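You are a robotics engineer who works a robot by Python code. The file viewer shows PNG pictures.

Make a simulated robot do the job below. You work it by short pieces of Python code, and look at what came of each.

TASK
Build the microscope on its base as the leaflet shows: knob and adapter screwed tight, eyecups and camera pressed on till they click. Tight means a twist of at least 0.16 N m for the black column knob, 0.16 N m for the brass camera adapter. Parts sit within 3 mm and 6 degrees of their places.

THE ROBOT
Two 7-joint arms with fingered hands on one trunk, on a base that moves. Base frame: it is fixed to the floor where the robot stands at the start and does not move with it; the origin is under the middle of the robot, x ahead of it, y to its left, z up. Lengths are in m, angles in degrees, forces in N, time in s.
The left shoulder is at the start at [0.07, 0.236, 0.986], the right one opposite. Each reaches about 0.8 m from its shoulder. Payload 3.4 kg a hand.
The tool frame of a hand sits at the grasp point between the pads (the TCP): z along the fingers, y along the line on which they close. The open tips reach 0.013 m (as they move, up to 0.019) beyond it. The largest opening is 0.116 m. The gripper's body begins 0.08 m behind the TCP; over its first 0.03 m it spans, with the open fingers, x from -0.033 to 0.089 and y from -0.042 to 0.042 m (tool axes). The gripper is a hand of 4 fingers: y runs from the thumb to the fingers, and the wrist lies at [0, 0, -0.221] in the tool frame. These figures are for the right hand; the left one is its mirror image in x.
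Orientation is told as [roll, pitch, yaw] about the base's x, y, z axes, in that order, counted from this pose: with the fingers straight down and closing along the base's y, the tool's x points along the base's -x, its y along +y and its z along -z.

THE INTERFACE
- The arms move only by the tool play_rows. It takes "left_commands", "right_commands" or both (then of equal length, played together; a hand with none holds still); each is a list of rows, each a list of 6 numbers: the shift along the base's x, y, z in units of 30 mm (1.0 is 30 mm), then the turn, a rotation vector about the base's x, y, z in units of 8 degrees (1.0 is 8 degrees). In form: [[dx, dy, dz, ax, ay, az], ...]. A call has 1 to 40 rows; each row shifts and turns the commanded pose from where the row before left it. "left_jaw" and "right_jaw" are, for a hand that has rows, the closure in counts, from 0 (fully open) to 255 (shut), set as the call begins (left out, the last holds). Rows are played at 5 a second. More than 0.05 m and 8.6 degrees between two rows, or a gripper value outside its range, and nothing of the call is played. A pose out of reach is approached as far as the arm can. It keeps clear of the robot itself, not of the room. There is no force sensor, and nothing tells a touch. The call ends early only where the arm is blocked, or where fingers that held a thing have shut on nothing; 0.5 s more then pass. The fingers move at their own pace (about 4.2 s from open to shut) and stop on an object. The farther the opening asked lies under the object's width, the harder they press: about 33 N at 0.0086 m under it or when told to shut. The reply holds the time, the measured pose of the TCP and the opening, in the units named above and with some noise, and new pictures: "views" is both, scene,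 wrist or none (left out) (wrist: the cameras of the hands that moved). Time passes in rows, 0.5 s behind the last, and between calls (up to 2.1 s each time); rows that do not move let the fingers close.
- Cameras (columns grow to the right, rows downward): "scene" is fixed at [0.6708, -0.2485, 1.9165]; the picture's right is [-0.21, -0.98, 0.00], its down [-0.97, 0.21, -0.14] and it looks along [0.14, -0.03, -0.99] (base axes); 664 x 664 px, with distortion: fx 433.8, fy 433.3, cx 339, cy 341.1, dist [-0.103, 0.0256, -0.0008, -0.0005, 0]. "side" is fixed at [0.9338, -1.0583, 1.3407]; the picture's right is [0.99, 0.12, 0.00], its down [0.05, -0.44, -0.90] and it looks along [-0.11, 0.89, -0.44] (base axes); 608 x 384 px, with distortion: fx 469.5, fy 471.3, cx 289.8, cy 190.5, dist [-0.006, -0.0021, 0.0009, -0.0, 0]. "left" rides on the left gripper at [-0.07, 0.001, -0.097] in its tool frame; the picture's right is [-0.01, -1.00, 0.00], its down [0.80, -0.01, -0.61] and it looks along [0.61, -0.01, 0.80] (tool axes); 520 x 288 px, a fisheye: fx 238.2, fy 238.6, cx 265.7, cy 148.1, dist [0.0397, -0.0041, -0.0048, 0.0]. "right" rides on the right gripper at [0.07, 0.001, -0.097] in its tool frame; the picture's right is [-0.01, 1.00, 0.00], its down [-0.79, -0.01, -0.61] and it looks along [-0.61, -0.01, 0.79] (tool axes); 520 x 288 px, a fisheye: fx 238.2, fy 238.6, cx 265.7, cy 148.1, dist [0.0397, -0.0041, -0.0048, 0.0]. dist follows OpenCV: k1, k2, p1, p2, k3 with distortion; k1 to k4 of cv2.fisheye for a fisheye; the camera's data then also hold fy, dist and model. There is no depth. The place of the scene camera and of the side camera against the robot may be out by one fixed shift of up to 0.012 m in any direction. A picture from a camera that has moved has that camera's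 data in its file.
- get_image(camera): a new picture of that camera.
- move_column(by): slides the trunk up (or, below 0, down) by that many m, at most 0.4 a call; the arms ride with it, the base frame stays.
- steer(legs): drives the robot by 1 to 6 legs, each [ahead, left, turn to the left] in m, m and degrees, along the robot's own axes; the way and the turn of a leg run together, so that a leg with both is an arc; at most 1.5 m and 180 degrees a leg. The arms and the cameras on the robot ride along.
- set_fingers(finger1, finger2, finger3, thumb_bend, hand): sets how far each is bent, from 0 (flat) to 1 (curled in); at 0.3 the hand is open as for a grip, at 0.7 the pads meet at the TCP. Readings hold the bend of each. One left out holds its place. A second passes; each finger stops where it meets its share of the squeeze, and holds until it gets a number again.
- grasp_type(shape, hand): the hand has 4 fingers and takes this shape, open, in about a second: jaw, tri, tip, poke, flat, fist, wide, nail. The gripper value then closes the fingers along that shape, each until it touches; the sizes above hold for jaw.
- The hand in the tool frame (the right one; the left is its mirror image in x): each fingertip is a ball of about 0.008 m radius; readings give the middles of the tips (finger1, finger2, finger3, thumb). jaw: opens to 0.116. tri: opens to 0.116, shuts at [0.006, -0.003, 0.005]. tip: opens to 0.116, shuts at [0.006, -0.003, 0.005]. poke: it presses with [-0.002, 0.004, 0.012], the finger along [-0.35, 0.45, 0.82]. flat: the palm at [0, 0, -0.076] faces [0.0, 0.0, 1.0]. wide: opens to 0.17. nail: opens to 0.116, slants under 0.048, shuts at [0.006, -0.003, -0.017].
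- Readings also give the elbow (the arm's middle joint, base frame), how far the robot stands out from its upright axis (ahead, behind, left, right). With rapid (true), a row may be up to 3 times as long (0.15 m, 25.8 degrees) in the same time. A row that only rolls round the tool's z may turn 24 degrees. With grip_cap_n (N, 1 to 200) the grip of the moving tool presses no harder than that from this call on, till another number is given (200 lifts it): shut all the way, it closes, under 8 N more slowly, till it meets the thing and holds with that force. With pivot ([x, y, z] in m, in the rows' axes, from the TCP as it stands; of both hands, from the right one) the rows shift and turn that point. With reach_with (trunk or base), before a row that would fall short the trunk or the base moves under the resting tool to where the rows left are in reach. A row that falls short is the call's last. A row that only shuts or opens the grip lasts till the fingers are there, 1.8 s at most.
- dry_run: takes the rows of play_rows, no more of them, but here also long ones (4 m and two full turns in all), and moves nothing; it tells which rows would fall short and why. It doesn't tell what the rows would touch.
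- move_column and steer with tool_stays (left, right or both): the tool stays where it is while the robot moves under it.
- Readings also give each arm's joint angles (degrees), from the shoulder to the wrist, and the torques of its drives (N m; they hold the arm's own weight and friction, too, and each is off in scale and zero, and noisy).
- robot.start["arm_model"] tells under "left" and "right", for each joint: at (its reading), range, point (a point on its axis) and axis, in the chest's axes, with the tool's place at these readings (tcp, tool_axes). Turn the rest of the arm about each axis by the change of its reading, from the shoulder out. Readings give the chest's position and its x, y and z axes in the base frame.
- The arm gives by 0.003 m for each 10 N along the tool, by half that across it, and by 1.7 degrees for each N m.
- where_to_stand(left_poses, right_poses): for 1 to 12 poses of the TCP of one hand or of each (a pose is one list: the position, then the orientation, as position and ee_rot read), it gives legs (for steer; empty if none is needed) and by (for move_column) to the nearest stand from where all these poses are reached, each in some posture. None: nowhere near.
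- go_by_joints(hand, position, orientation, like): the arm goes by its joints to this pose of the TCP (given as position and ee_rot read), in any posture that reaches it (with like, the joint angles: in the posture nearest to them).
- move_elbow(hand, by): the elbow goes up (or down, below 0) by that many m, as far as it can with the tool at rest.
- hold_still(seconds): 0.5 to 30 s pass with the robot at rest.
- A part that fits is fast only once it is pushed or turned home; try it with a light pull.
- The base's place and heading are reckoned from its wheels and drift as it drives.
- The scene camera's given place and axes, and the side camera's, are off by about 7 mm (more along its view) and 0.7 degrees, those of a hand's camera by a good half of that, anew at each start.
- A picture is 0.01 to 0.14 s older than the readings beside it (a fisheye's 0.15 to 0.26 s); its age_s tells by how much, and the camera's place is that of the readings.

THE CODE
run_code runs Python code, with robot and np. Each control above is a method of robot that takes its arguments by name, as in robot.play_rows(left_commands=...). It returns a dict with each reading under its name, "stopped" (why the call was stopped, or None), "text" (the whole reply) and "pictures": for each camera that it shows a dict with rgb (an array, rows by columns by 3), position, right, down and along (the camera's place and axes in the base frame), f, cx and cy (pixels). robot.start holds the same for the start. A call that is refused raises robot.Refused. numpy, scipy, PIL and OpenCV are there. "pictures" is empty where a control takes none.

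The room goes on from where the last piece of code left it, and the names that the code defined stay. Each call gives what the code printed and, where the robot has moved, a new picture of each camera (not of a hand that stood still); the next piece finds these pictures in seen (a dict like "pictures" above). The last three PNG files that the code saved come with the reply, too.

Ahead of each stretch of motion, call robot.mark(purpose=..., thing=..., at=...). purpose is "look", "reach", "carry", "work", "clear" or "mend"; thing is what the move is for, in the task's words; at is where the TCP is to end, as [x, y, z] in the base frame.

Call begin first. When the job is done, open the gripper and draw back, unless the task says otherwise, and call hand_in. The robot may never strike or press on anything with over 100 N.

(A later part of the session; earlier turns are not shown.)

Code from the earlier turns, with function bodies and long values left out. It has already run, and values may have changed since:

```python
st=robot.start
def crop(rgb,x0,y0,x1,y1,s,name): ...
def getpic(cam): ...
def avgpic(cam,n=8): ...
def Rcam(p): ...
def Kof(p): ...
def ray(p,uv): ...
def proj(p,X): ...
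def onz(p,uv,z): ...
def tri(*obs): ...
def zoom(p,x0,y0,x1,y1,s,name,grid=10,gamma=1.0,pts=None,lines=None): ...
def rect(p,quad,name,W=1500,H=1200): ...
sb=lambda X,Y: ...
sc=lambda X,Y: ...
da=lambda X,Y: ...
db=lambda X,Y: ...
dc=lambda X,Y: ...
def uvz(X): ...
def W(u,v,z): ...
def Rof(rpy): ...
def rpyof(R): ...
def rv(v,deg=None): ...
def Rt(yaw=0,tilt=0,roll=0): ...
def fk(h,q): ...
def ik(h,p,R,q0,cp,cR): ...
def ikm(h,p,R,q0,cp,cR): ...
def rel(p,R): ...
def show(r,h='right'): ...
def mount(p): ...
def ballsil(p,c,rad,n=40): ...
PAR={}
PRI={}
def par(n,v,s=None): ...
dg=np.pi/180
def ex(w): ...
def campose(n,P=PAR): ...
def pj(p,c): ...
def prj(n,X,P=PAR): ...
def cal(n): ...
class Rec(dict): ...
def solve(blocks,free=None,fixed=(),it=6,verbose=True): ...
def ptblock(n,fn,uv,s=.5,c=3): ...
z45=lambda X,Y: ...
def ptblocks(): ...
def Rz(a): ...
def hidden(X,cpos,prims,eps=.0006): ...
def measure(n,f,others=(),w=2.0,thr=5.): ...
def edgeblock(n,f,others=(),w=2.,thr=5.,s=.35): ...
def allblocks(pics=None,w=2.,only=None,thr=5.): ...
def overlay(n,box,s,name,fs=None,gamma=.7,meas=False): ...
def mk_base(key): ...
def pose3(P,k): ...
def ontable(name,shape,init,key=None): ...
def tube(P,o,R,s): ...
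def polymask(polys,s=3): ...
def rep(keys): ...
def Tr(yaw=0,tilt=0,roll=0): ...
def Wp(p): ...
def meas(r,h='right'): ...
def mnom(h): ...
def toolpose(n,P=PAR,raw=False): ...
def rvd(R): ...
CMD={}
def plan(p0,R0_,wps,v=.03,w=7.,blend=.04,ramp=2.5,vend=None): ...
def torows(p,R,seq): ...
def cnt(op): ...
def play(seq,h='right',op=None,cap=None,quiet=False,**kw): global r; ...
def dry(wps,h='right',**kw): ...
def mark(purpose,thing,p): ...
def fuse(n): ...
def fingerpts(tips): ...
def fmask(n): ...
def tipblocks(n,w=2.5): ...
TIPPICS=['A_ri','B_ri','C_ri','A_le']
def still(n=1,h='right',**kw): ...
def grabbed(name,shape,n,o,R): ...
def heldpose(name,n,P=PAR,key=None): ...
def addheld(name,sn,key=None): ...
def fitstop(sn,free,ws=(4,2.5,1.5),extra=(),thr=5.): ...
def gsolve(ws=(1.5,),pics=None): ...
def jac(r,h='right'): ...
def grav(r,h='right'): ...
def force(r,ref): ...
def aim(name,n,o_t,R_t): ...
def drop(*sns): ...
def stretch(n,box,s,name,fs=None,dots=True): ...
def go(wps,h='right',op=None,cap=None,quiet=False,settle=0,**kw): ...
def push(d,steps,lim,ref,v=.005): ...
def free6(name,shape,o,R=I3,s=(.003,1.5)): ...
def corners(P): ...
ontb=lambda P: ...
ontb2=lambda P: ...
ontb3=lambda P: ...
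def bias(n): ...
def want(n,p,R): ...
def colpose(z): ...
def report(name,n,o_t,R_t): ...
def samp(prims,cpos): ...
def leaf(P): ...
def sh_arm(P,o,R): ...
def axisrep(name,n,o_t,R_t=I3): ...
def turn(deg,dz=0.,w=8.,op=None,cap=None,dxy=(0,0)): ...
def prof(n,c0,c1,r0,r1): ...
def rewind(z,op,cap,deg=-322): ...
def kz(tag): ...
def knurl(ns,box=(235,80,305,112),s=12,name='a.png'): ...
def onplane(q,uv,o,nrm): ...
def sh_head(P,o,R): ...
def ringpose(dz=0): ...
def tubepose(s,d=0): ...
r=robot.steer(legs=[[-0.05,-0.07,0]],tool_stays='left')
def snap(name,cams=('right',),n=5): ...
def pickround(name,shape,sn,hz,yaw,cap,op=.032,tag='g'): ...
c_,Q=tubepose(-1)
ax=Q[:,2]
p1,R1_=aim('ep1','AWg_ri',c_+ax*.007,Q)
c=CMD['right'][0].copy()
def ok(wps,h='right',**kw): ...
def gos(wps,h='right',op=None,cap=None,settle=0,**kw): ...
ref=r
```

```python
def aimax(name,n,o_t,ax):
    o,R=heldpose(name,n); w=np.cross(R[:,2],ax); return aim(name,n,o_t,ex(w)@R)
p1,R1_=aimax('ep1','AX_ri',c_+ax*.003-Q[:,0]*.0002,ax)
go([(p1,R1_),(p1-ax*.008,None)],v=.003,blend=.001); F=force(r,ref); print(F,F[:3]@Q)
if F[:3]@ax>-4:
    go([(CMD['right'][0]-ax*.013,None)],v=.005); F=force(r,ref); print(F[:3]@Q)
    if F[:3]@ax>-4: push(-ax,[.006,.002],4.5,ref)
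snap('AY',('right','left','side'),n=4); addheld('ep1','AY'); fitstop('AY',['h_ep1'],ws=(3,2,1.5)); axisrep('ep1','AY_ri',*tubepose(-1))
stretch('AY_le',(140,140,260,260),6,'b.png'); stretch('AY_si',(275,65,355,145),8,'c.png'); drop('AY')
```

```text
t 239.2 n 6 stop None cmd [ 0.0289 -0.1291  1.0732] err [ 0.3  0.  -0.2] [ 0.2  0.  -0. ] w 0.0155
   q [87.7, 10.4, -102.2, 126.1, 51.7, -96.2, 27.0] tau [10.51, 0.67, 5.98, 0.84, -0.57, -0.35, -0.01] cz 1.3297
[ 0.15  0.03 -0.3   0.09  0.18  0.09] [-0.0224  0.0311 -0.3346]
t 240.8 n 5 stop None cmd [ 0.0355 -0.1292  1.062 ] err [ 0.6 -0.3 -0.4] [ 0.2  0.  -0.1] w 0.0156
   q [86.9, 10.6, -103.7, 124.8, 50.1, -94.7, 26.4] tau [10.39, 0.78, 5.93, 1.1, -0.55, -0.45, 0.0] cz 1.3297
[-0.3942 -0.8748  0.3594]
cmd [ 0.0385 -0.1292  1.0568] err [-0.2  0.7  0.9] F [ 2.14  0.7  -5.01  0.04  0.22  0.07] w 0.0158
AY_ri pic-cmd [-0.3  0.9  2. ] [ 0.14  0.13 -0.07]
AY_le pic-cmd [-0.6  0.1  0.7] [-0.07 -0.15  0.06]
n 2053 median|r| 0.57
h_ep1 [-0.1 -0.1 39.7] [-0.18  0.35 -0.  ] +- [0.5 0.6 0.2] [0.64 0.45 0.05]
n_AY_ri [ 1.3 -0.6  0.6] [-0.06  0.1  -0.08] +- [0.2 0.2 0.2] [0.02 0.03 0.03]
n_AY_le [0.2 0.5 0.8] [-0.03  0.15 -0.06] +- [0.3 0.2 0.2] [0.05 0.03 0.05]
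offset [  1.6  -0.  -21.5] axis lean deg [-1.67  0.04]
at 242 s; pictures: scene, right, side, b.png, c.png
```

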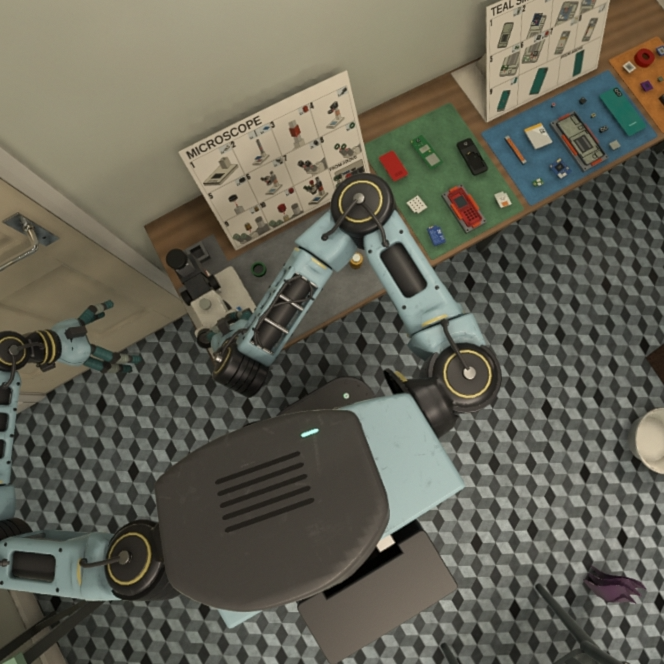

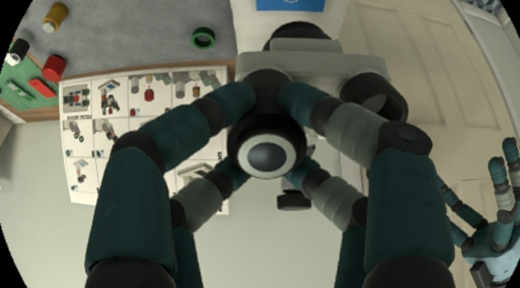

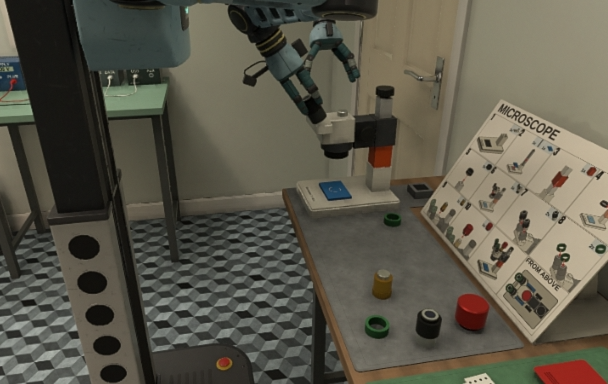

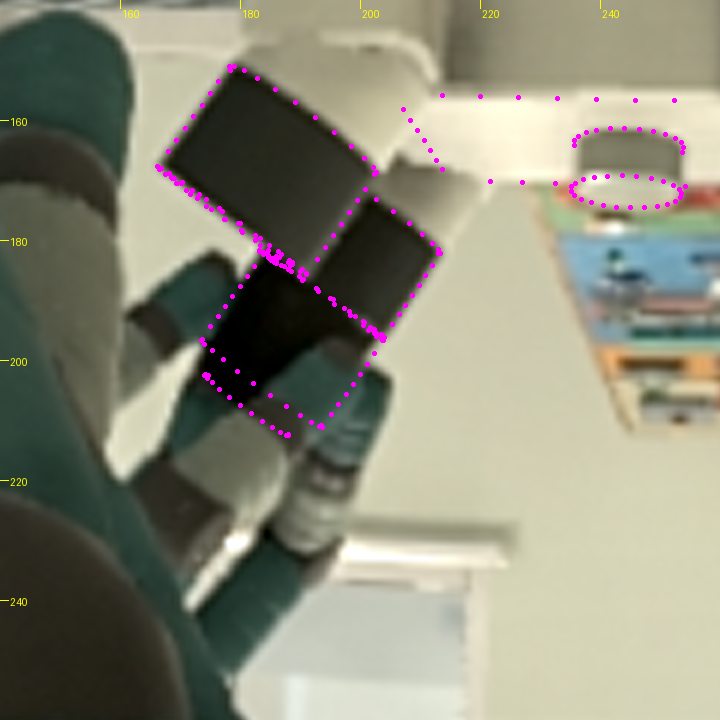

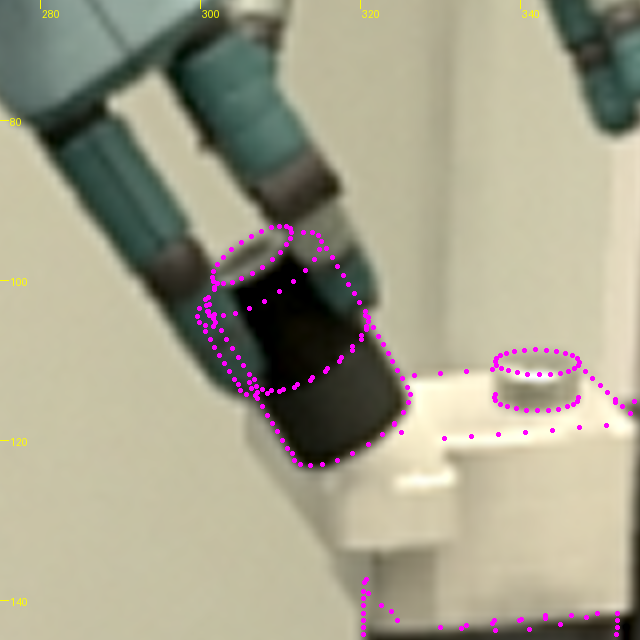

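```python
c=CMD['right'][0].copy()
mark('clear','eyepiece',c+ax*.055)
go([(c+ax*.002,None)],op=.036,settle=1,quiet=True); print(r['right_width'])
free6('ep1','ep',*tubepose(-1,-.0218))
pg=np.r_[PAR['ep2'][:2],PAR['zt'][0]+.041]
mark('reach','eyepiece',pg)
gos([(c+ax*.062,None,.018),([.06,-.26,1.115],Tr(0,12)),(pg+[0,0.02,.15],Tr(0)),(pg+[-.001,0,.045],None)],blend=.03,settle=2)
snap('AZ',('right','left','side','scene')); TIPPICS.append('AZ_ri'); fitstop('AZ',['w_ep1'],ws=(3,1.5))
gsolve((2,1.5)); rep(['ep2','ep_d','h_ep1','w_ep1','w_head','cam','cam_d','n_AZ_ri']); print(bias('AZ_ri')[0],rvd(bias('AZ_ri')[1]),tubepose(-1,-.0218)[0])
stretch('AZ_ri',(160,20,400,260),3.5,'a.png'); stretch('AZ_le',(140,130,260,240),7,'b.png')
```

```text
0.039
t 248.9 n 26 stop None cmd [ 0.1111 -0.5854  0.8889] err [ 0.3 -0.8 -0.5] [ 0.1 -0.1  0. ] w 0.0358
   q [67.8, 67.8, -100.4, 82.6, 84.8, -58.0, -73.9] tau [10.02, 3.13, 5.31, 0.18, -0.05, -0.08, 0.05] cz 1.3266
AZ_ri pic-cmd [ 0.3 -0.6  0. ] [ 0.1  -0.13  0.02]
AZ_le pic-cmd [-0.1 -0.7  1.6] [-0.03 -0.13  0.  ]
n 2570 median|r| 0.55
w_ep1 [  59.5 -129.2 1025. ] [ -0.34 -31.25  -0.61] +- [0.4 0.5 0.3] [0.77 0.59 1.46]
n_AZ_ri [ 0.9  0.4 -1.1] [-0.13  0.03 -0.04] +- [0.2 0.1 0.2] [0.04 0.06 0.02]
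n_AZ_le [ 0.5  0.4 -0.2] [-0.04  0.18 -0.03] +- [0.3 0.2 0.2] [0.04 0.03 0.05]
n 39679 median|r| 0.56
n 38493 median|r| 0.53
ep2 [ 112.  -585.5]
ep_d [13.4 17.6 12.2 21.9 47.3 53.4]
h_ep1 [ 0.7 -0.1 40.6] [-0.13  1.18 -0.  ] +- [0.3 0.5 0.3] [0.51 0.32 0.05]
w_ep1 [  59.5 -129.2 1024.9] [ -0.3  -31.21  -0.6 ] +- [0.4 0.5 0.3] [0.75 0.58 1.46]
w_head [113.1 -97.8 922. ] [ 0.15 -0.87 -0.53] +- [0.2 0.2 0.2] [0.06 0.06 0.06]
cam [ 199.3 -564.7]
cam_d [23.5  9.3 41.1 18. ]
n_AZ_ri [ 0.9  0.3 -1. ] [-0.12  0.03 -0.05] +- [0.3 0.3 0.2] [0.04 0.06 0.03]
[ 0.0011 -0.0006 -0.001 ] [-0.0199 -0.1004 -0.0292] [ 0.0594 -0.1295  1.0247]
at 249 s; pictures: scene, right, side, a.png, b.png
```

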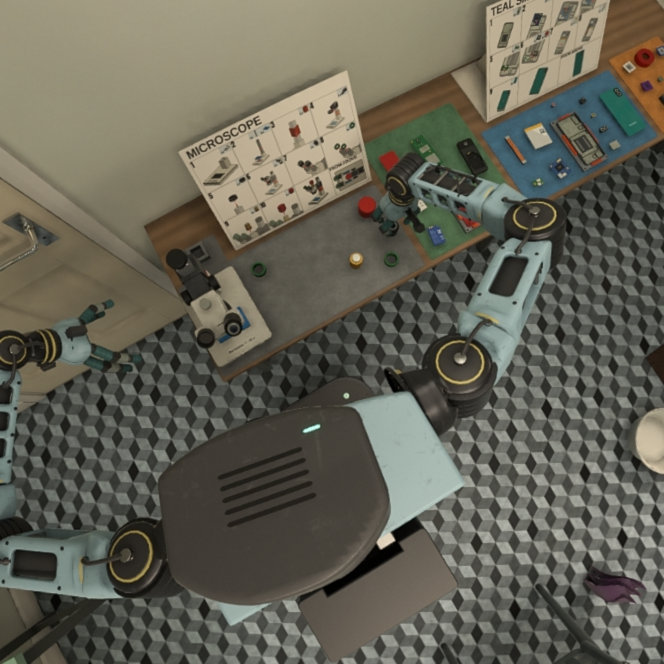

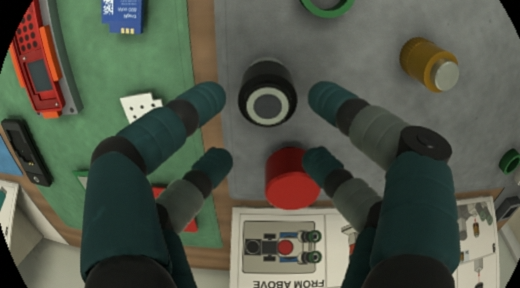

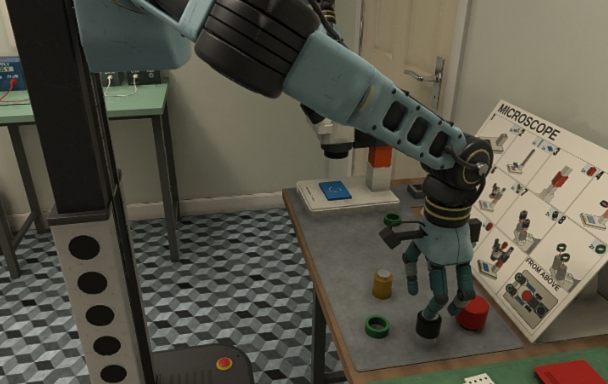

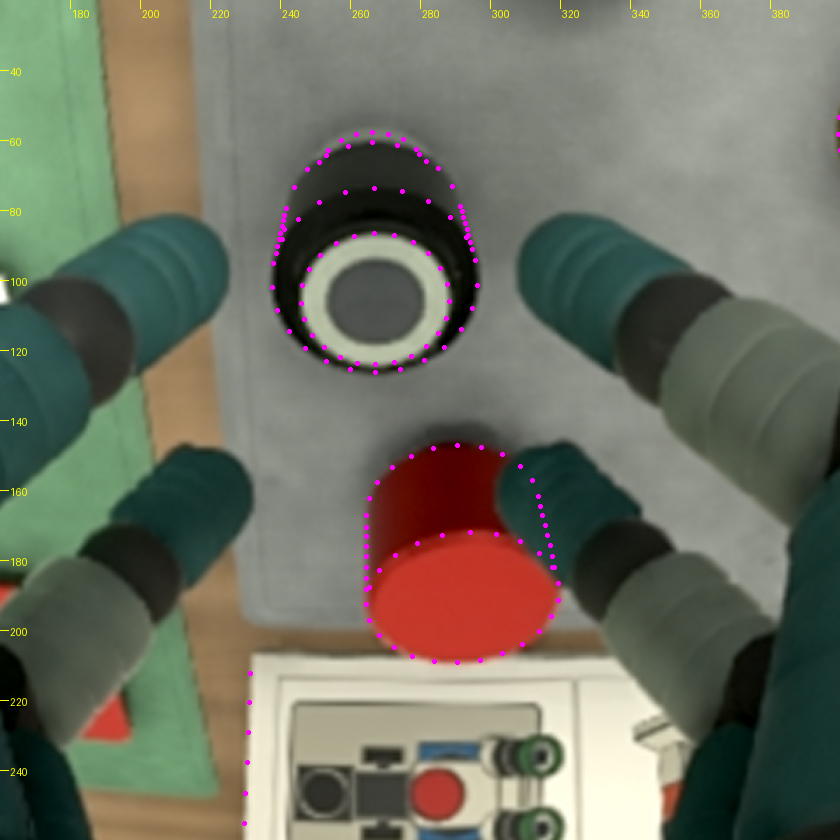

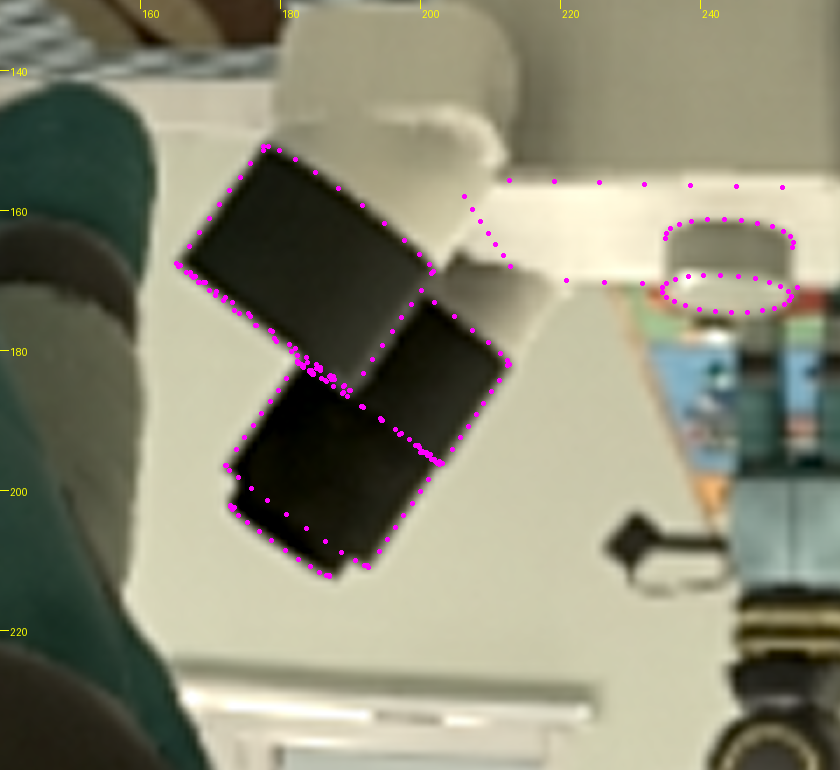

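```python
pickround('ep2','ep','AZ',.040,0,14); PAR['h_ep2'][0]=.0005
c_,Q=tubepose(1); ax=Q[:,2]
p1,R1_=aim('ep2','AX_ri',c_+ax*.007,Q); c=CMD['right'][0].copy()
mark('carry','eyepiece',p1-ax*.029)
gos([(c+[0,0,.06],None,.018),([.06,-.27,1.12],Tr(0,12)),(p1+ax*.052+[.005,-.05,0],Tr(0,27)),(p1+ax*.05,R1_,.02),(p1,None,.011)],blend=.025,settle=3); ref=r
snap('BA',('right','left','side')); addheld('ep2','BA'); fitstop('BA',['h_ep2'],ws=(3,2,1.5))
axisrep('ep2','BA_ri',*tubepose(1))
stretch('BA_ri',(130,30,340,200),4,'a.png'); stretch('BA_le',(130,130,240,250),7,'b.png'); stretch('BA_si',(275,55,355,135),8,'c.png')
```

```text
t 251.7 n 1 stop None cmd [ 0.1108 -0.5849  0.8439] err [ 1.4  1.2 -1.5] [-0.  -0.1 -0. ] w 0.0124
   q [62.3, 62.2, -100.6, 74.7, 85.8, -52.7, -75.8] tau [10.27, 4.76, 5.0, 0.41, -0.03, -0.02, 0.03] cz 1.3265
[[0.0193, 0.0133, 0.0042], [-0.0191, 0.0137, 0.0035], [-0.0184, -0.0143, 0.0043], [0.0191, -0.0123, 0.0033]] [-1.45  0.06  2.86  0.03 -0.22  0.01]
AZg_ri pic-cmd [ 0.9  1.3 -0.5] [ 0.07 -0.12 -0.02]
n 178 median|r| 1.02
n_AZg_ri [ 0.5  0.6 -0.4] [-0.07  0.03 -0.02] +- [0.1 0.1 0.1] [0.05 0.06 0.03]
[ 0.2649 -2.3367 40.003   0.      0.      0.    ]
t 259.5 n 32 stop None cmd [ 0.0236 -0.0633  1.0832] err [ 1.8 -0.4 -1.2] [0.2 0.  0.1] w 0.012
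   q [90.8, -2.9, -99.7, 113.6, 59.2, -94.7, 27.4] tau [9.65, -0.33, 6.06, 0.1, -0.49, -0.27, 0.04] cz 1.3244
BA_ri pic-cmd [ 1.2 -0.1 -1.2] [0.16 0.09 0.15]
BA_le pic-cmd [0.2 0.2 1.1] [-0.1  -0.08 -0.01]
n 1982 median|r| 0.53
h_ep2 [ 1.3 -0.9 39.1] [-0.12  0.76 -0.  ] +- [0.2 0.5 0.3] [0.51 0.27 0.05]
n_BA_ri [0.9 1.  1.3] [-0.08  0.16 -0.02] +- [0.2 0.1 0.2] [0.02 0.03 0.03]
n_BA_le [ 0.4  0.8 -0. ] [-0.03  0.11 -0.05] +- [0.3 0.2 0.2] [0.05 0.03 0.05]
offset [-1.2  2.1  6.8] axis lean deg [ 0.96 -0.07]
at 260 s; pictures: scene, right, side, a.png, b.png, c.png
```

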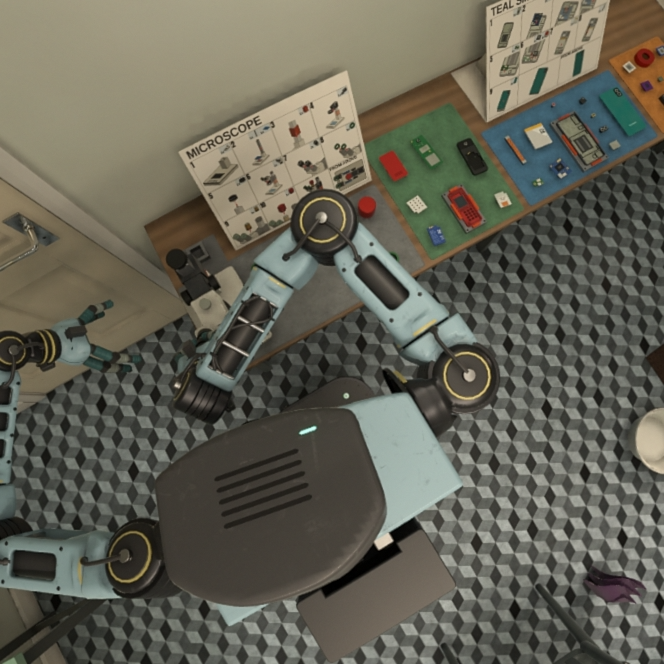

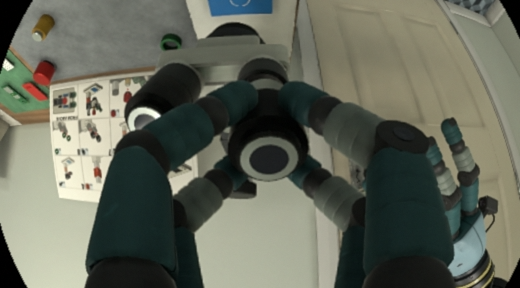

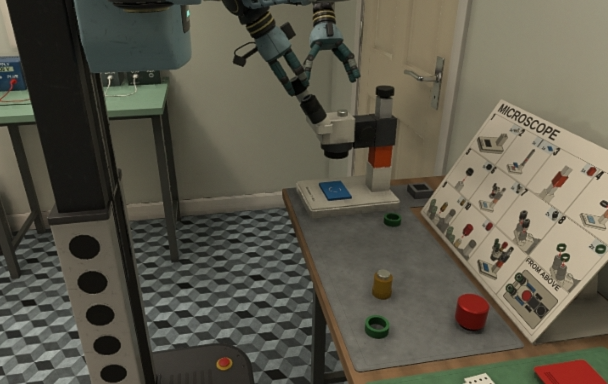

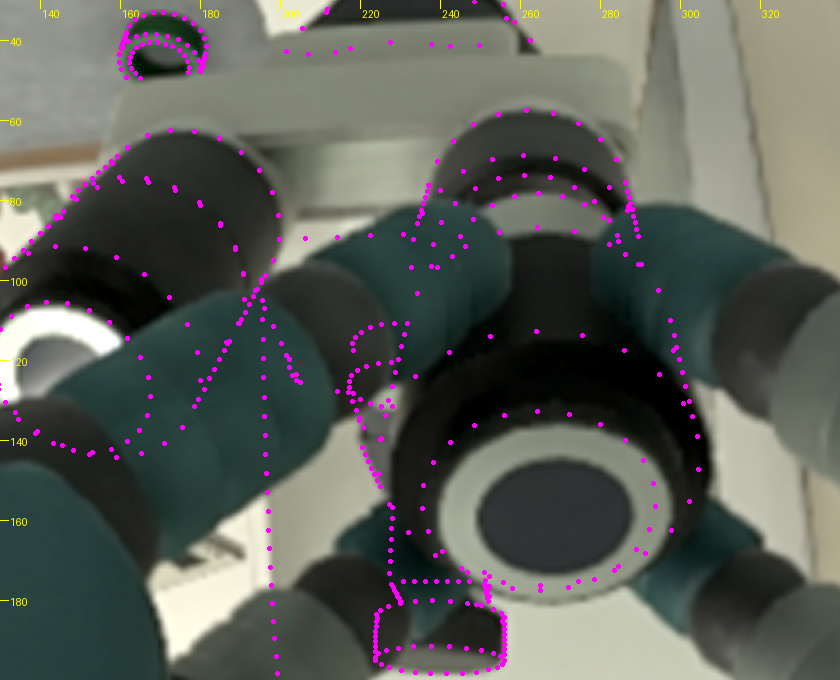

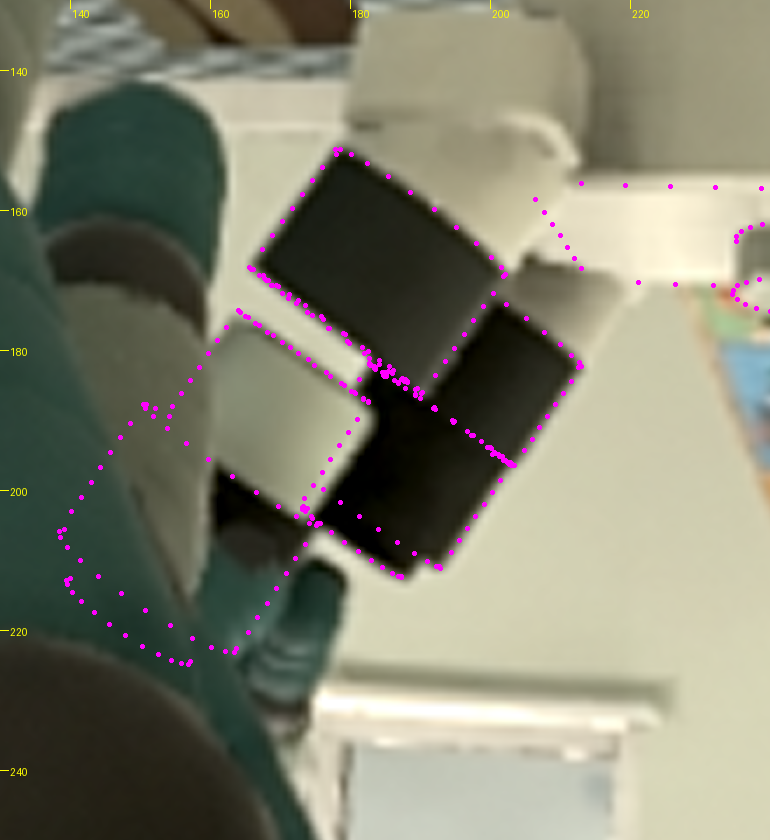

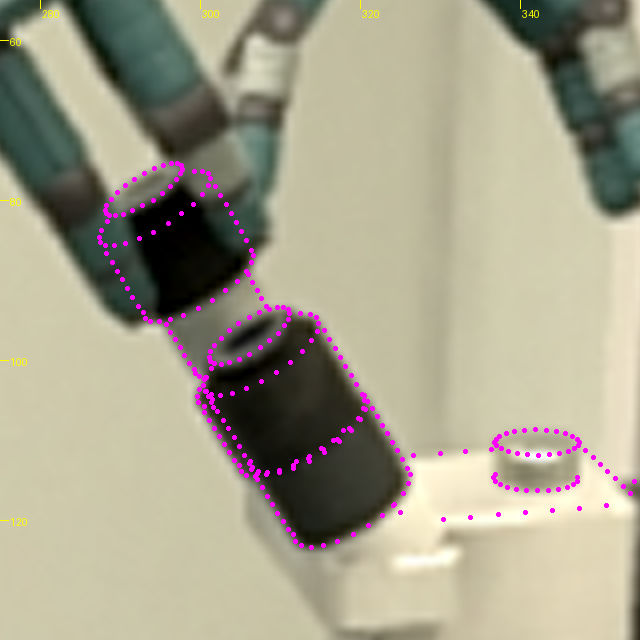

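```python
PAR['h_ep2'][:]=[.0004,.0005,.038,0,.01,0]; PRI['h_ep2'][1][2]=.003
fitstop('BA',['h_ep2'],ws=(2,1.5,1.5)); axisrep('ep2','BA_ri',*tubepose(1))
stretch('BA_ri',(190,40,340,200),4,'a.png'); stretch('BA_le',(140,140,220,230),7,'b.png')
```

```text
n 1983 median|r| 0.54
n 1981 median|r| 0.53
h_ep2 [ 1.2 -0.1 38.5] [0.78 1.64 0.  ] +- [0.3 0.6 0.3] [0.62 0.29 0.05]
n_BA_ri [1.1 1.  1. ] [-0.1   0.15 -0.04] +- [0.2 0.1 0.2] [0.02 0.03 0.03]
n_BA_le [ 0.4  0.8 -0. ] [-0.02  0.12 -0.05] +- [0.3 0.2 0.2] [0.05 0.03 0.05]
offset [-1.   2.8  7. ] axis lean deg [1.82 0.86]
at 260 s; pictures: a.png, b.png
```

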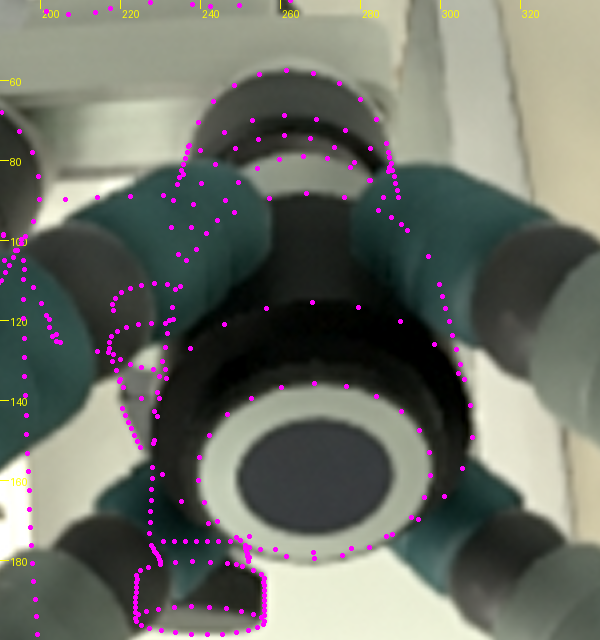

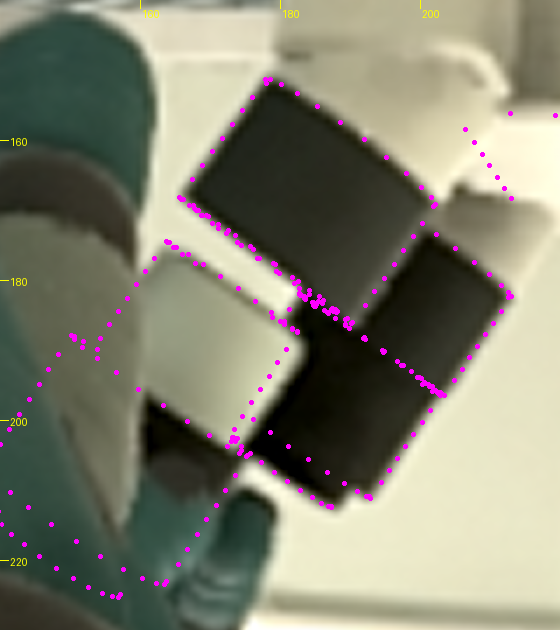

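```python
PAR['ep_d'][0]=.0142; PRI['ep_d'][0][0]=.0142; PRI['ep_d'][1][0]=.0001
PAR['h_ep2'][:]=[.0006,.0002,.0383,.4*dg,.9*dg,0]; axisrep('ep2','BA_ri',*tubepose(1))
p1,R1_=aimax('ep2','BA_ri',c_+ax*.0035,ax)
go([(p1,R1_),(p1-ax*.0085,None)],v=.003,blend=.001); F=force(r,ref); print(F[:3]@Q)
if F[:3]@ax>-4:
    go([(CMD['right'][0]-ax*.013,None)],v=.005); F=force(r,ref); print(F[:3]@Q)
    if F[:3]@ax>-4: push(-ax,[.006,.002],4.5,ref)
snap('BB',('right','left','side'),n=4); addheld('ep2','BB'); fitstop('BB',['h_ep2'],ws=(3,2,1.5)); axisrep('ep2','BB_ri',*tubepose(1))
stretch('BB_le',(140,140,260,260),6,'b.png'); drop('BB','BA','AX')
```

```text
offset [-0.5  3.1  7.2] axis lean deg [1.09 0.47]
t 261.5 n 7 stop None cmd [ 0.0296 -0.0668  1.0726] err [-1.7  1.7  2.1] [ 0.3 -0.1 -0. ] w 0.0124
   q [90.3, -2.2, -101.7, 114.2, 56.4, -93.6, 28.4] tau [8.96, 1.66, 3.85, 0.24, 0.12, -0.45, -0.01] cz 1.3254
[-1.7452 -3.724  -5.0836]
BB_ri pic-cmd [-1.2  1.3  2. ] [ 0.33 -0.09  0.02]
BB_le pic-cmd [-0.6 -0.4  0.7] [-0.16 -0.08 -0.06]
n 1927 median|r| 0.56
h_ep2 [-0.  -0.3 39. ] [ 1.09  1.02 -0.  ] +- [0.4 0.6 0.3] [0.65 0.36 0.05]
n_BB_ri [ 1.7  0.6 -0. ] [-0.11  0.09 -0.11] +- [0.2 0.1 0.2] [0.02 0.03 0.03]
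n_BB_le [0.4 1.7 0.5] [0.03 0.11 0.04] +- [0.3 0.2 0.2] [0.05 0.03 0.05]
offset [ 0.4  0.4 -2.8] axis lean deg [-0.12  0.65]
at 262 s; pictures: scene, right, side, b.png
```

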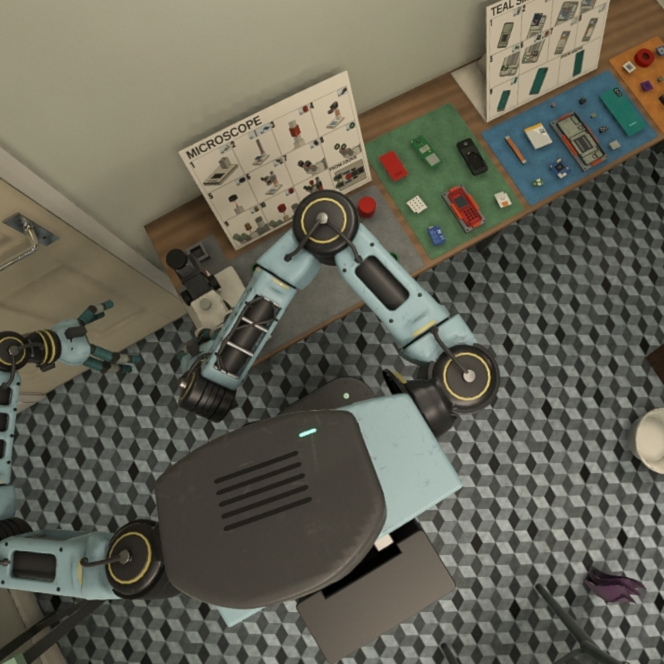

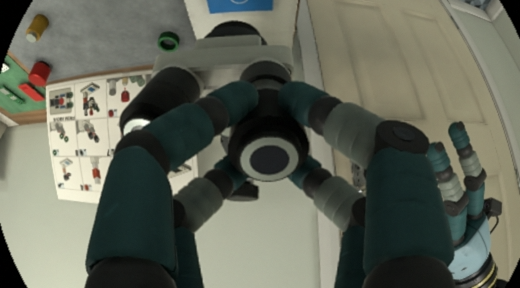

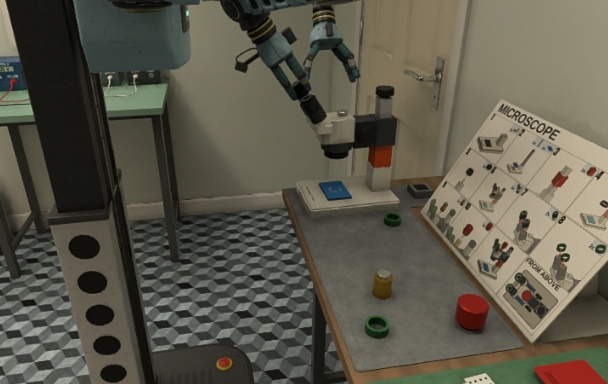

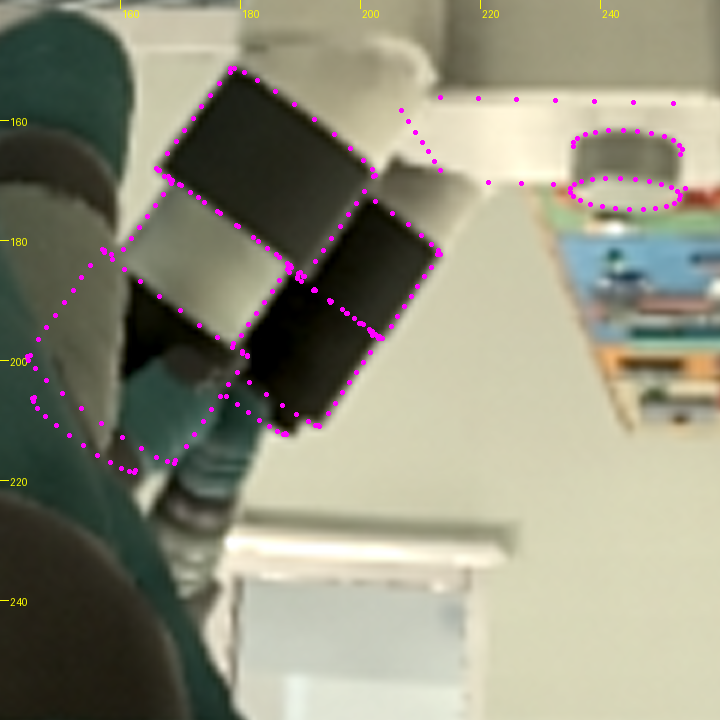

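```python
go([(CMD['right'][0]+Q@[.0005,.0014,0],None)],v=.002); F=force(r,ref); print(F[:3]@Q)
if F[:3]@ax>-3:
    go([(CMD['right'][0]-ax*.013,None)],v=.005); F=force(r,ref); print(F[:3]@Q)
    if F[:3]@ax>-4: push(-ax,[.006,.002],4.5,ref)
snap('BB',('right','left','side'),n=4); addheld('ep2','BB'); fitstop('BB',['h_ep2'],ws=(3,2,1.5)); axisrep('ep2','BB_ri',*tubepose(1))
stretch('BB_le',(140,140,260,260),6,'b.png'); drop('BB')
```

```text
t 262.5 n 2 stop None cmd [ 0.03   -0.0654  1.0729] err [ 0.3  1.  -1.2] [ 0.2 -0.1 -0.1] w 0.0116
   q [90.1, -2.5, -101.8, 113.6, 56.4, -93.4, 28.2] tau [10.38, -0.09, 6.34, 0.31, -0.47, -0.21, -0.02] cz 1.3249
[ 0.1005 -0.5815  0.9781]
t 264.1 n 5 stop None cmd [ 0.0367 -0.0654  1.0617] err [ 1.4  1.2 -0.8] [ 0.2 -0.1 -0.2] w 0.0116
   q [89.2, -2.3, -103.3, 112.3, 55.0, -91.9, 27.7] tau [10.34, -0.41, 6.32, 0.39, -0.48, -0.26, -0.02] cz 1.3249
[-0.2501 -0.836   1.479 ]
cmd [ 0.0398 -0.0654  1.0566] err [0.1 0.5 1.3] F [ 1.41 -2.66 -4.59  0.24  0.27  0.26] w 0.0117
BB_ri pic-cmd [-0.6  0.4  1.1] [ 0.38 -0.07 -0.07]
BB_le pic-cmd [-0.8 -0.8  1. ] [-0.15 -0.13 -0.04]
n 1919 median|r| 0.57
h_ep2 [-1.2  0.2 39. ] [ 0.24 -0.06 -0.  ] +- [0.5 0.6 0.2] [0.66 0.42 0.05]
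n_BB_ri [1.1 0.4 0.6] [-0.09  0.08 -0.03] +- [0.2 0.1 0.2] [0.02 0.03 0.03]
n_BB_le [0.4 1.2 0.7] [0.06 0.11 0.01] +- [0.3 0.2 0.2] [0.04 0.03 0.05]
offset [  2.    1.4 -22.1] axis lean deg [-1.2  -0.25]
at 265 s; pictures: scene, right, side, b.png
```

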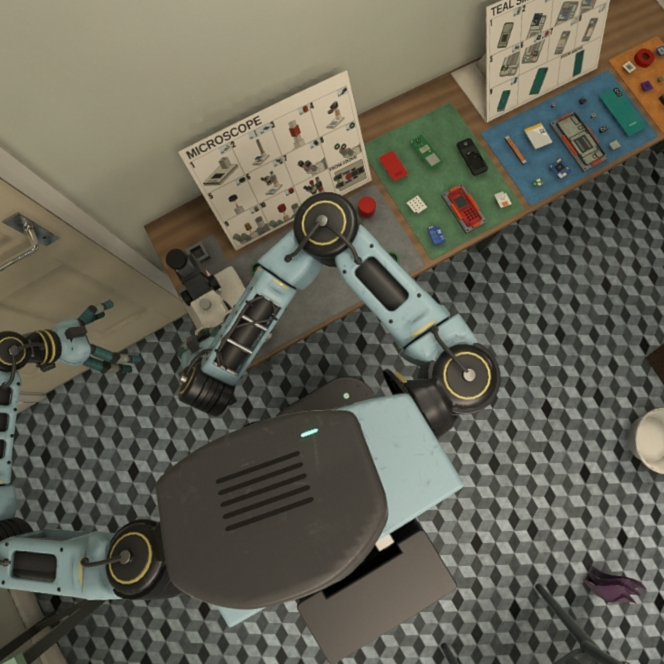

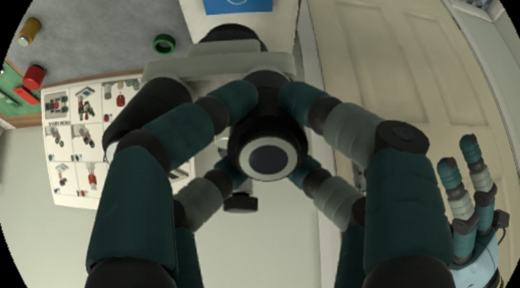

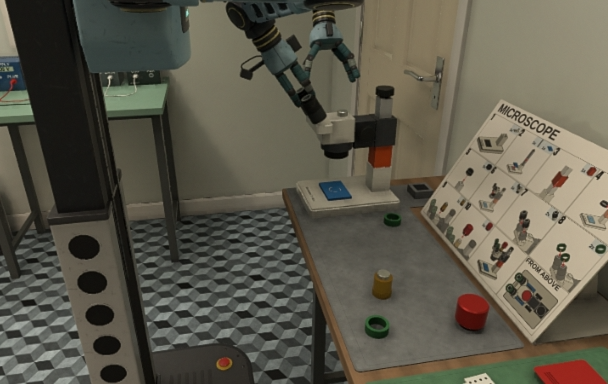

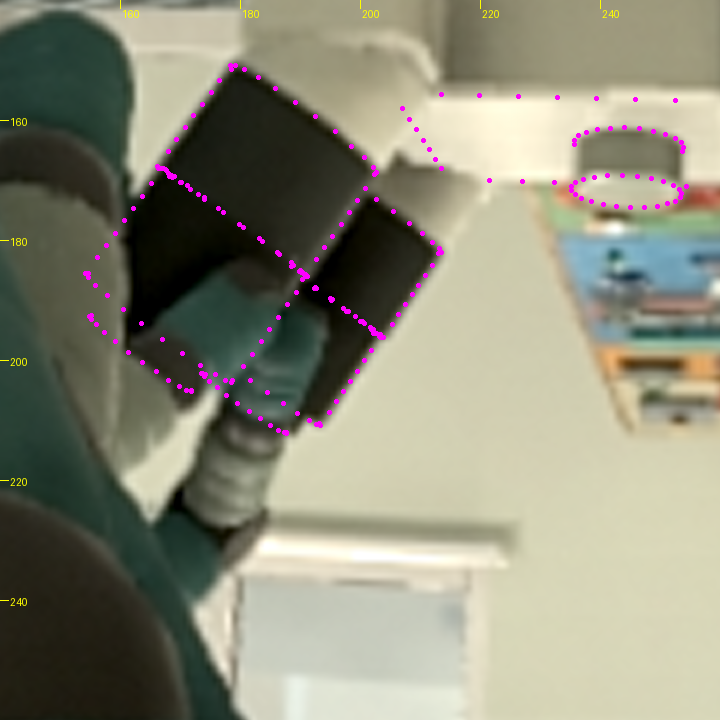

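```python
c=CMD['right'][0].copy()
mark('clear','eyepiece',c+ax*.055)
go([(c+ax*.002,None)],op=.026,settle=1,quiet=True); print(r['right_width'],r['right_fingertips'])
free6('ep2','ep',*tubepose(1,-.0218))
pg=np.r_[PAR['cup2'][:2],PAR['zt'][0]+.0135]
mark('reach','eyecup',pg)
gos([(c+ax*.066,None,.018),([.03,-.15,1.125],Tr(0,22)),([.12,-.27,1.11],Tr(0,3)),(pg+[0,-.008,.16],Tr(0)),(pg+[-.001,0,.045],None)],blend=.03,settle=2)
snap('BC',('right','left','side','scene')); TIPPICS.append('BC_ri'); fitstop('BC',['w_ep1','w_ep2'],ws=(3,1.5))
gsolve((2,1.5)); rep(['cup2','cup_d','w_ep2','w_ep1','w_head','n_BC_ri']); print(bias('BC_ri')[0],rvd(bias('BC_ri')[1]),tubepose(1,-.0218)[0])
stretch('BC_ri',(160,20,460,220),3.2,'a.png'); stretch('BC_le',(140,130,260,240),6,'b.png'); stretch('BC_si',(275,65,355,145),8,'c.png')
```

```text
0.0306 [[0.0186, 0.0223, 0.0037], [-0.019, 0.0233, 0.0039], [-0.0187, -0.0232, 0.0038], [0.0193, -0.0216, 0.0047]]
t 271.1 n 24 stop None cmd [ 0.206  -0.2339  0.8614] err [-0.4  0.6 -1.6] [-0.   0.3  0.1] w 0.0282
   q [65.8, 10.1, -97.4, 51.6, 77.6, -66.6, -45.4] tau [14.73, -0.31, 3.98, 1.24, -0.06, 0.03, 0.05] cz 1.3268
BC_ri pic-cmd [ 0.1  0.4 -1.2] [0.03 0.26 0.08]
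BC_le pic-cmd [-0.3  0.4  0.6] [-0.08 -0.06 -0.01]
n 2310 median|r| 0.59
w_ep1 [  59.2 -129.1 1024.6] [  0.17 -30.76  -0.49] +- [0.5 0.6 0.3] [0.77 0.64 1.46]
w_ep2 [  60.5  -65.7 1024.8] [ -0.18 -31.74  -0.61] +- [0.5 0.5 0.2] [0.72 0.65 1.45]
n_BC_ri [ 0.5 -0.4  0.4] [0.03 0.07 0.07] +- [0.2 0.2 0.2] [0.08 0.08 0.06]
n_BC_le [0.7 0.7 0.3] [-0.02  0.05 -0.03] +- [0.3 0.2 0.2] [0.05 0.03 0.05]
n 39873 median|r| 0.57
n 38627 median|r| 0.54
cup2 [ 207.  -233.8]
cup_d [19.  13.9 14.2]
w_ep2 [  60.7  -65.7 1025. ] [ -0.11 -32.02  -0.59] +- [0.5 0.6 0.3] [0.73 0.67 1.45]
w_ep1 [  59.3 -129.3 1024.8] [ -0.18 -30.91  -0.57] +- [0.3 0.4 0.3] [0.64 0.45 1.45]
w_head [113.1 -97.7 921.9] [ 0.18 -0.88 -0.56] +- [0.2 0.2 0.2] [0.07 0.06 0.07]
n_BC_ri [ 0.5 -0.4  0.3] [0.03 0.07 0.07] +- [0.3 0.3 0.3] [0.08 0.08 0.06]
[ 0.0005  0.0002 -0.001 ] [0.0605 0.3383 0.1484] [ 0.06   -0.0656  1.0248]
at 271 s; pictures: scene, right, side, a.png, b.png, c.png
```

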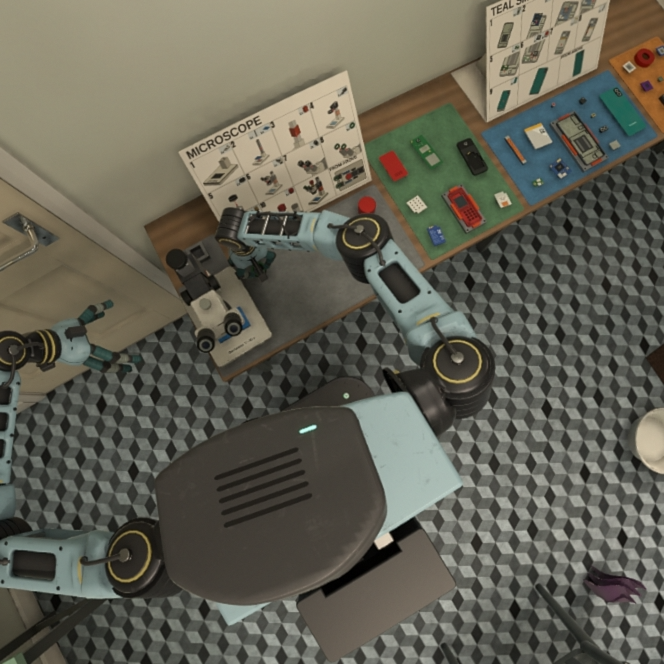

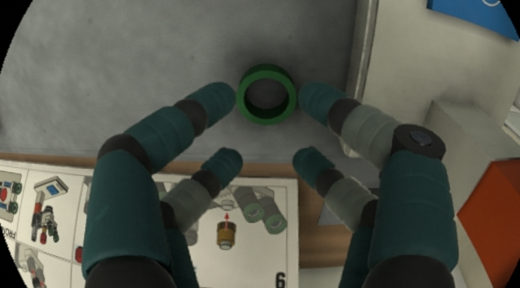

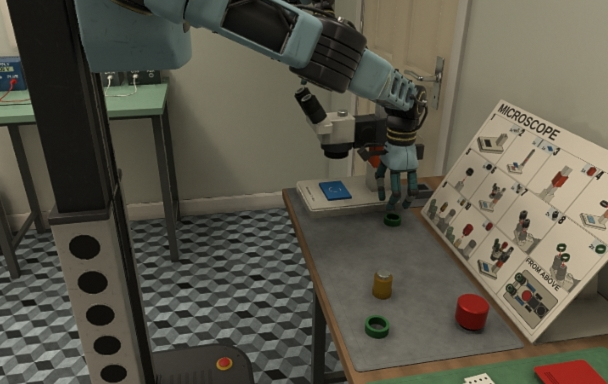

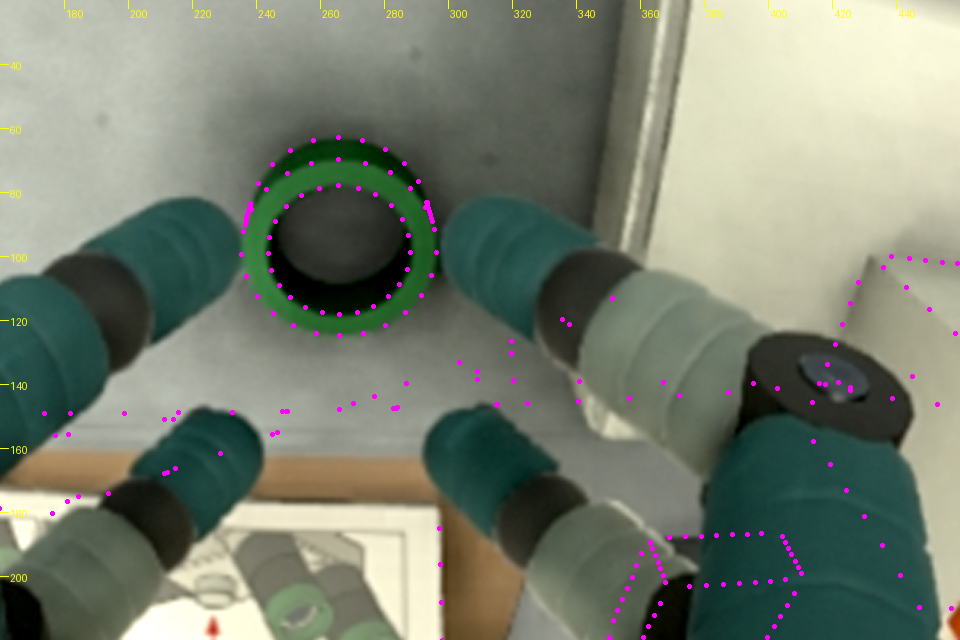

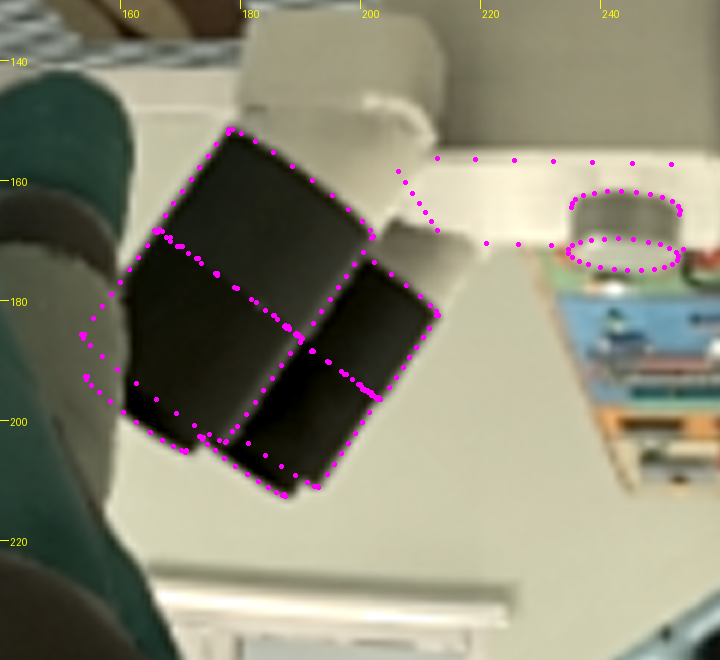

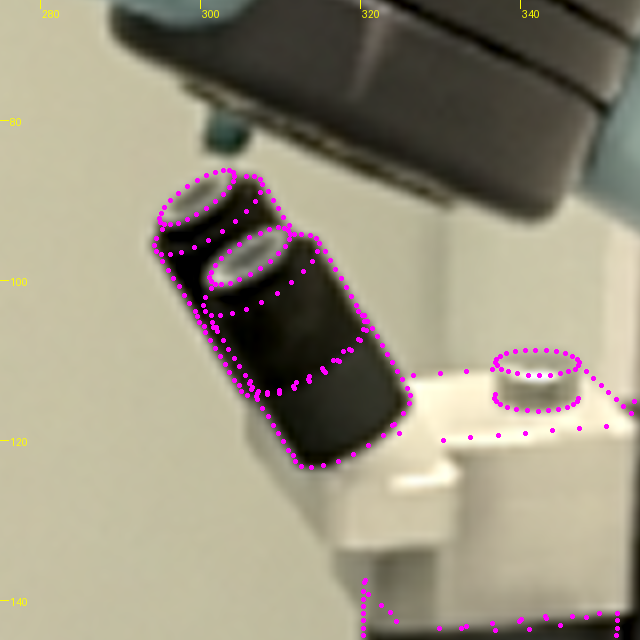

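```python
print(uvz(r['right_elbow']))
pickround('cup2','cup','BC',.0130,0,14,op=.037); PAR['h_cup2'][:2]=0
def eptop(k,d=0):
    w=PAR['w_'+k]; R=ex(w[3:]); return w[:3]+R[:,2]*(PAR['ep_d'][4]+d),R
c_,Q=eptop('ep1'); ax=Q[:,2]
p1,R1_=aim('cup2','AX_ri',c_+ax*.012,Q); c=CMD['right'][0].copy()
mark('carry','eyecup',p1-ax*.012)
gos([(c+[0,-.003,.05],None,.014),(c+[-.02,-.03,.18],None),([.07,-.25,1.12],Tr(0,12)),(p1+ax*.04,R1_,.022),(p1,None,.011)],blend=.025,settle=3); ref=r
snap('BD',('right','left','side')); addheld('cup2','BD'); fitstop('BD',['h_cup2'],ws=(4,3,2,1.5)); fitstop('BD',['h_cup2','w_ep1'],ws=(1.5,))
axisrep('cup2','BD_ri',*eptop('ep1'))
stretch('BD_ri',(190,30,400,200),4,'a.png'); stretch('BD_le',(130,150,240,260),7,'b.png'); stretch('BD_si',(275,55,355,135),8,'c.png')
```

```text
[-0.0134 -0.4092  1.2101]
t 274.5 n 1 stop None cmd [ 0.2065 -0.234   0.8169] err [-0.1  0.5 -2.8] [ 0.2 -0.1 -0.4] w 0.0193
   q [60.3, 3.4, -96.7, 37.4, 76.9, -61.3, -51.3] tau [14.3, -0.87, 3.08, 1.21, -0.04, -0.02, 0.06] cz 1.3268
[[0.0193, 0.0118, 0.0034], [-0.0194, 0.0138, 0.004], [-0.019, -0.0113, 0.0031], [0.0206, -0.0148, 0.0023]] [-0.78 -1.23  3.44  0.07 -0.07 -0.07]
BCg_ri pic-cmd [ 0.1  0.3 -2.5] [ 0.16 -0.1  -0.34]
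n 35 median|r| 0.58
n_BCg_ri [ 1.9  0.6 -0.4] [-0.03 -0.04  0.08] +- [0.2 0.2 0.2] [0.08 0.1  0.07]
[ 1.6153 -0.7367 11.1144  0.      0.      0.    ]
t 280.7 n 28 stop None cmd [ 0.0215 -0.129   1.0841] err [ 0.5  1.  -2.2] [ 0.1  0.  -0. ] w 0.0192
   q [90.2, 10.2, -100.5, 127.6, 55.8, -96.4, 28.5] tau [10.1, 0.17, 5.7, 0.74, -0.38, -0.22, 0.01] cz 1.3237
BD_ri pic-cmd [ 0.4  1.2 -1.7] [0.2  0.04 0.07]
BD_le pic-cmd [-0.3  0.4  0.5] [-0.09 -0.06 -0.01]
n 1782 median|r| 0.53
h_cup2 [ 1.4 -0.8 11.5] [ 0.15 -0.18 -0.  ] +- [0.2 0.2 0.2] [0.59 0.56 0.05]
n_BD_ri [ 1.1 -0.4  0.8] [ 0.04  0.1  -0.02] +- [0.2 0.2 0.2] [0.03 0.04 0.03]
n_BD_le [0.4 0.6 0.5] [-0.04  0.03 -0.02] +- [0.3 0.2 0.3] [0.05 0.03 0.05]
n 1777 median|r| 0.53
h_cup2 [ 1.4 -0.9 11.5] [ 0.22 -0.17 -0.  ] +- [0.2 0.2 0.2] [0.6  0.56 0.05]
w_ep1 [  59.1 -130.3 1024.6] [ -0.58 -31.16  -0.67] +- [0.6 1.3 0.3] [0.91 0.74 1.46]
n_BD_ri [ 1.1 -0.4  0.8] [ 0.04  0.1  -0.02] +- [0.2 0.2 0.2] [0.03 0.04 0.03]
n_BD_le [0.4 0.5 0.5] [-0.03  0.03 -0.02] +- [0.3 0.2 0.3] [0.06 0.03 0.05]
offset [-2.2  0.3 10. ] axis lean deg [ 0.16 -0.23]
at 281 s; pictures: scene, right, side, a.png, b.png, c.png
```

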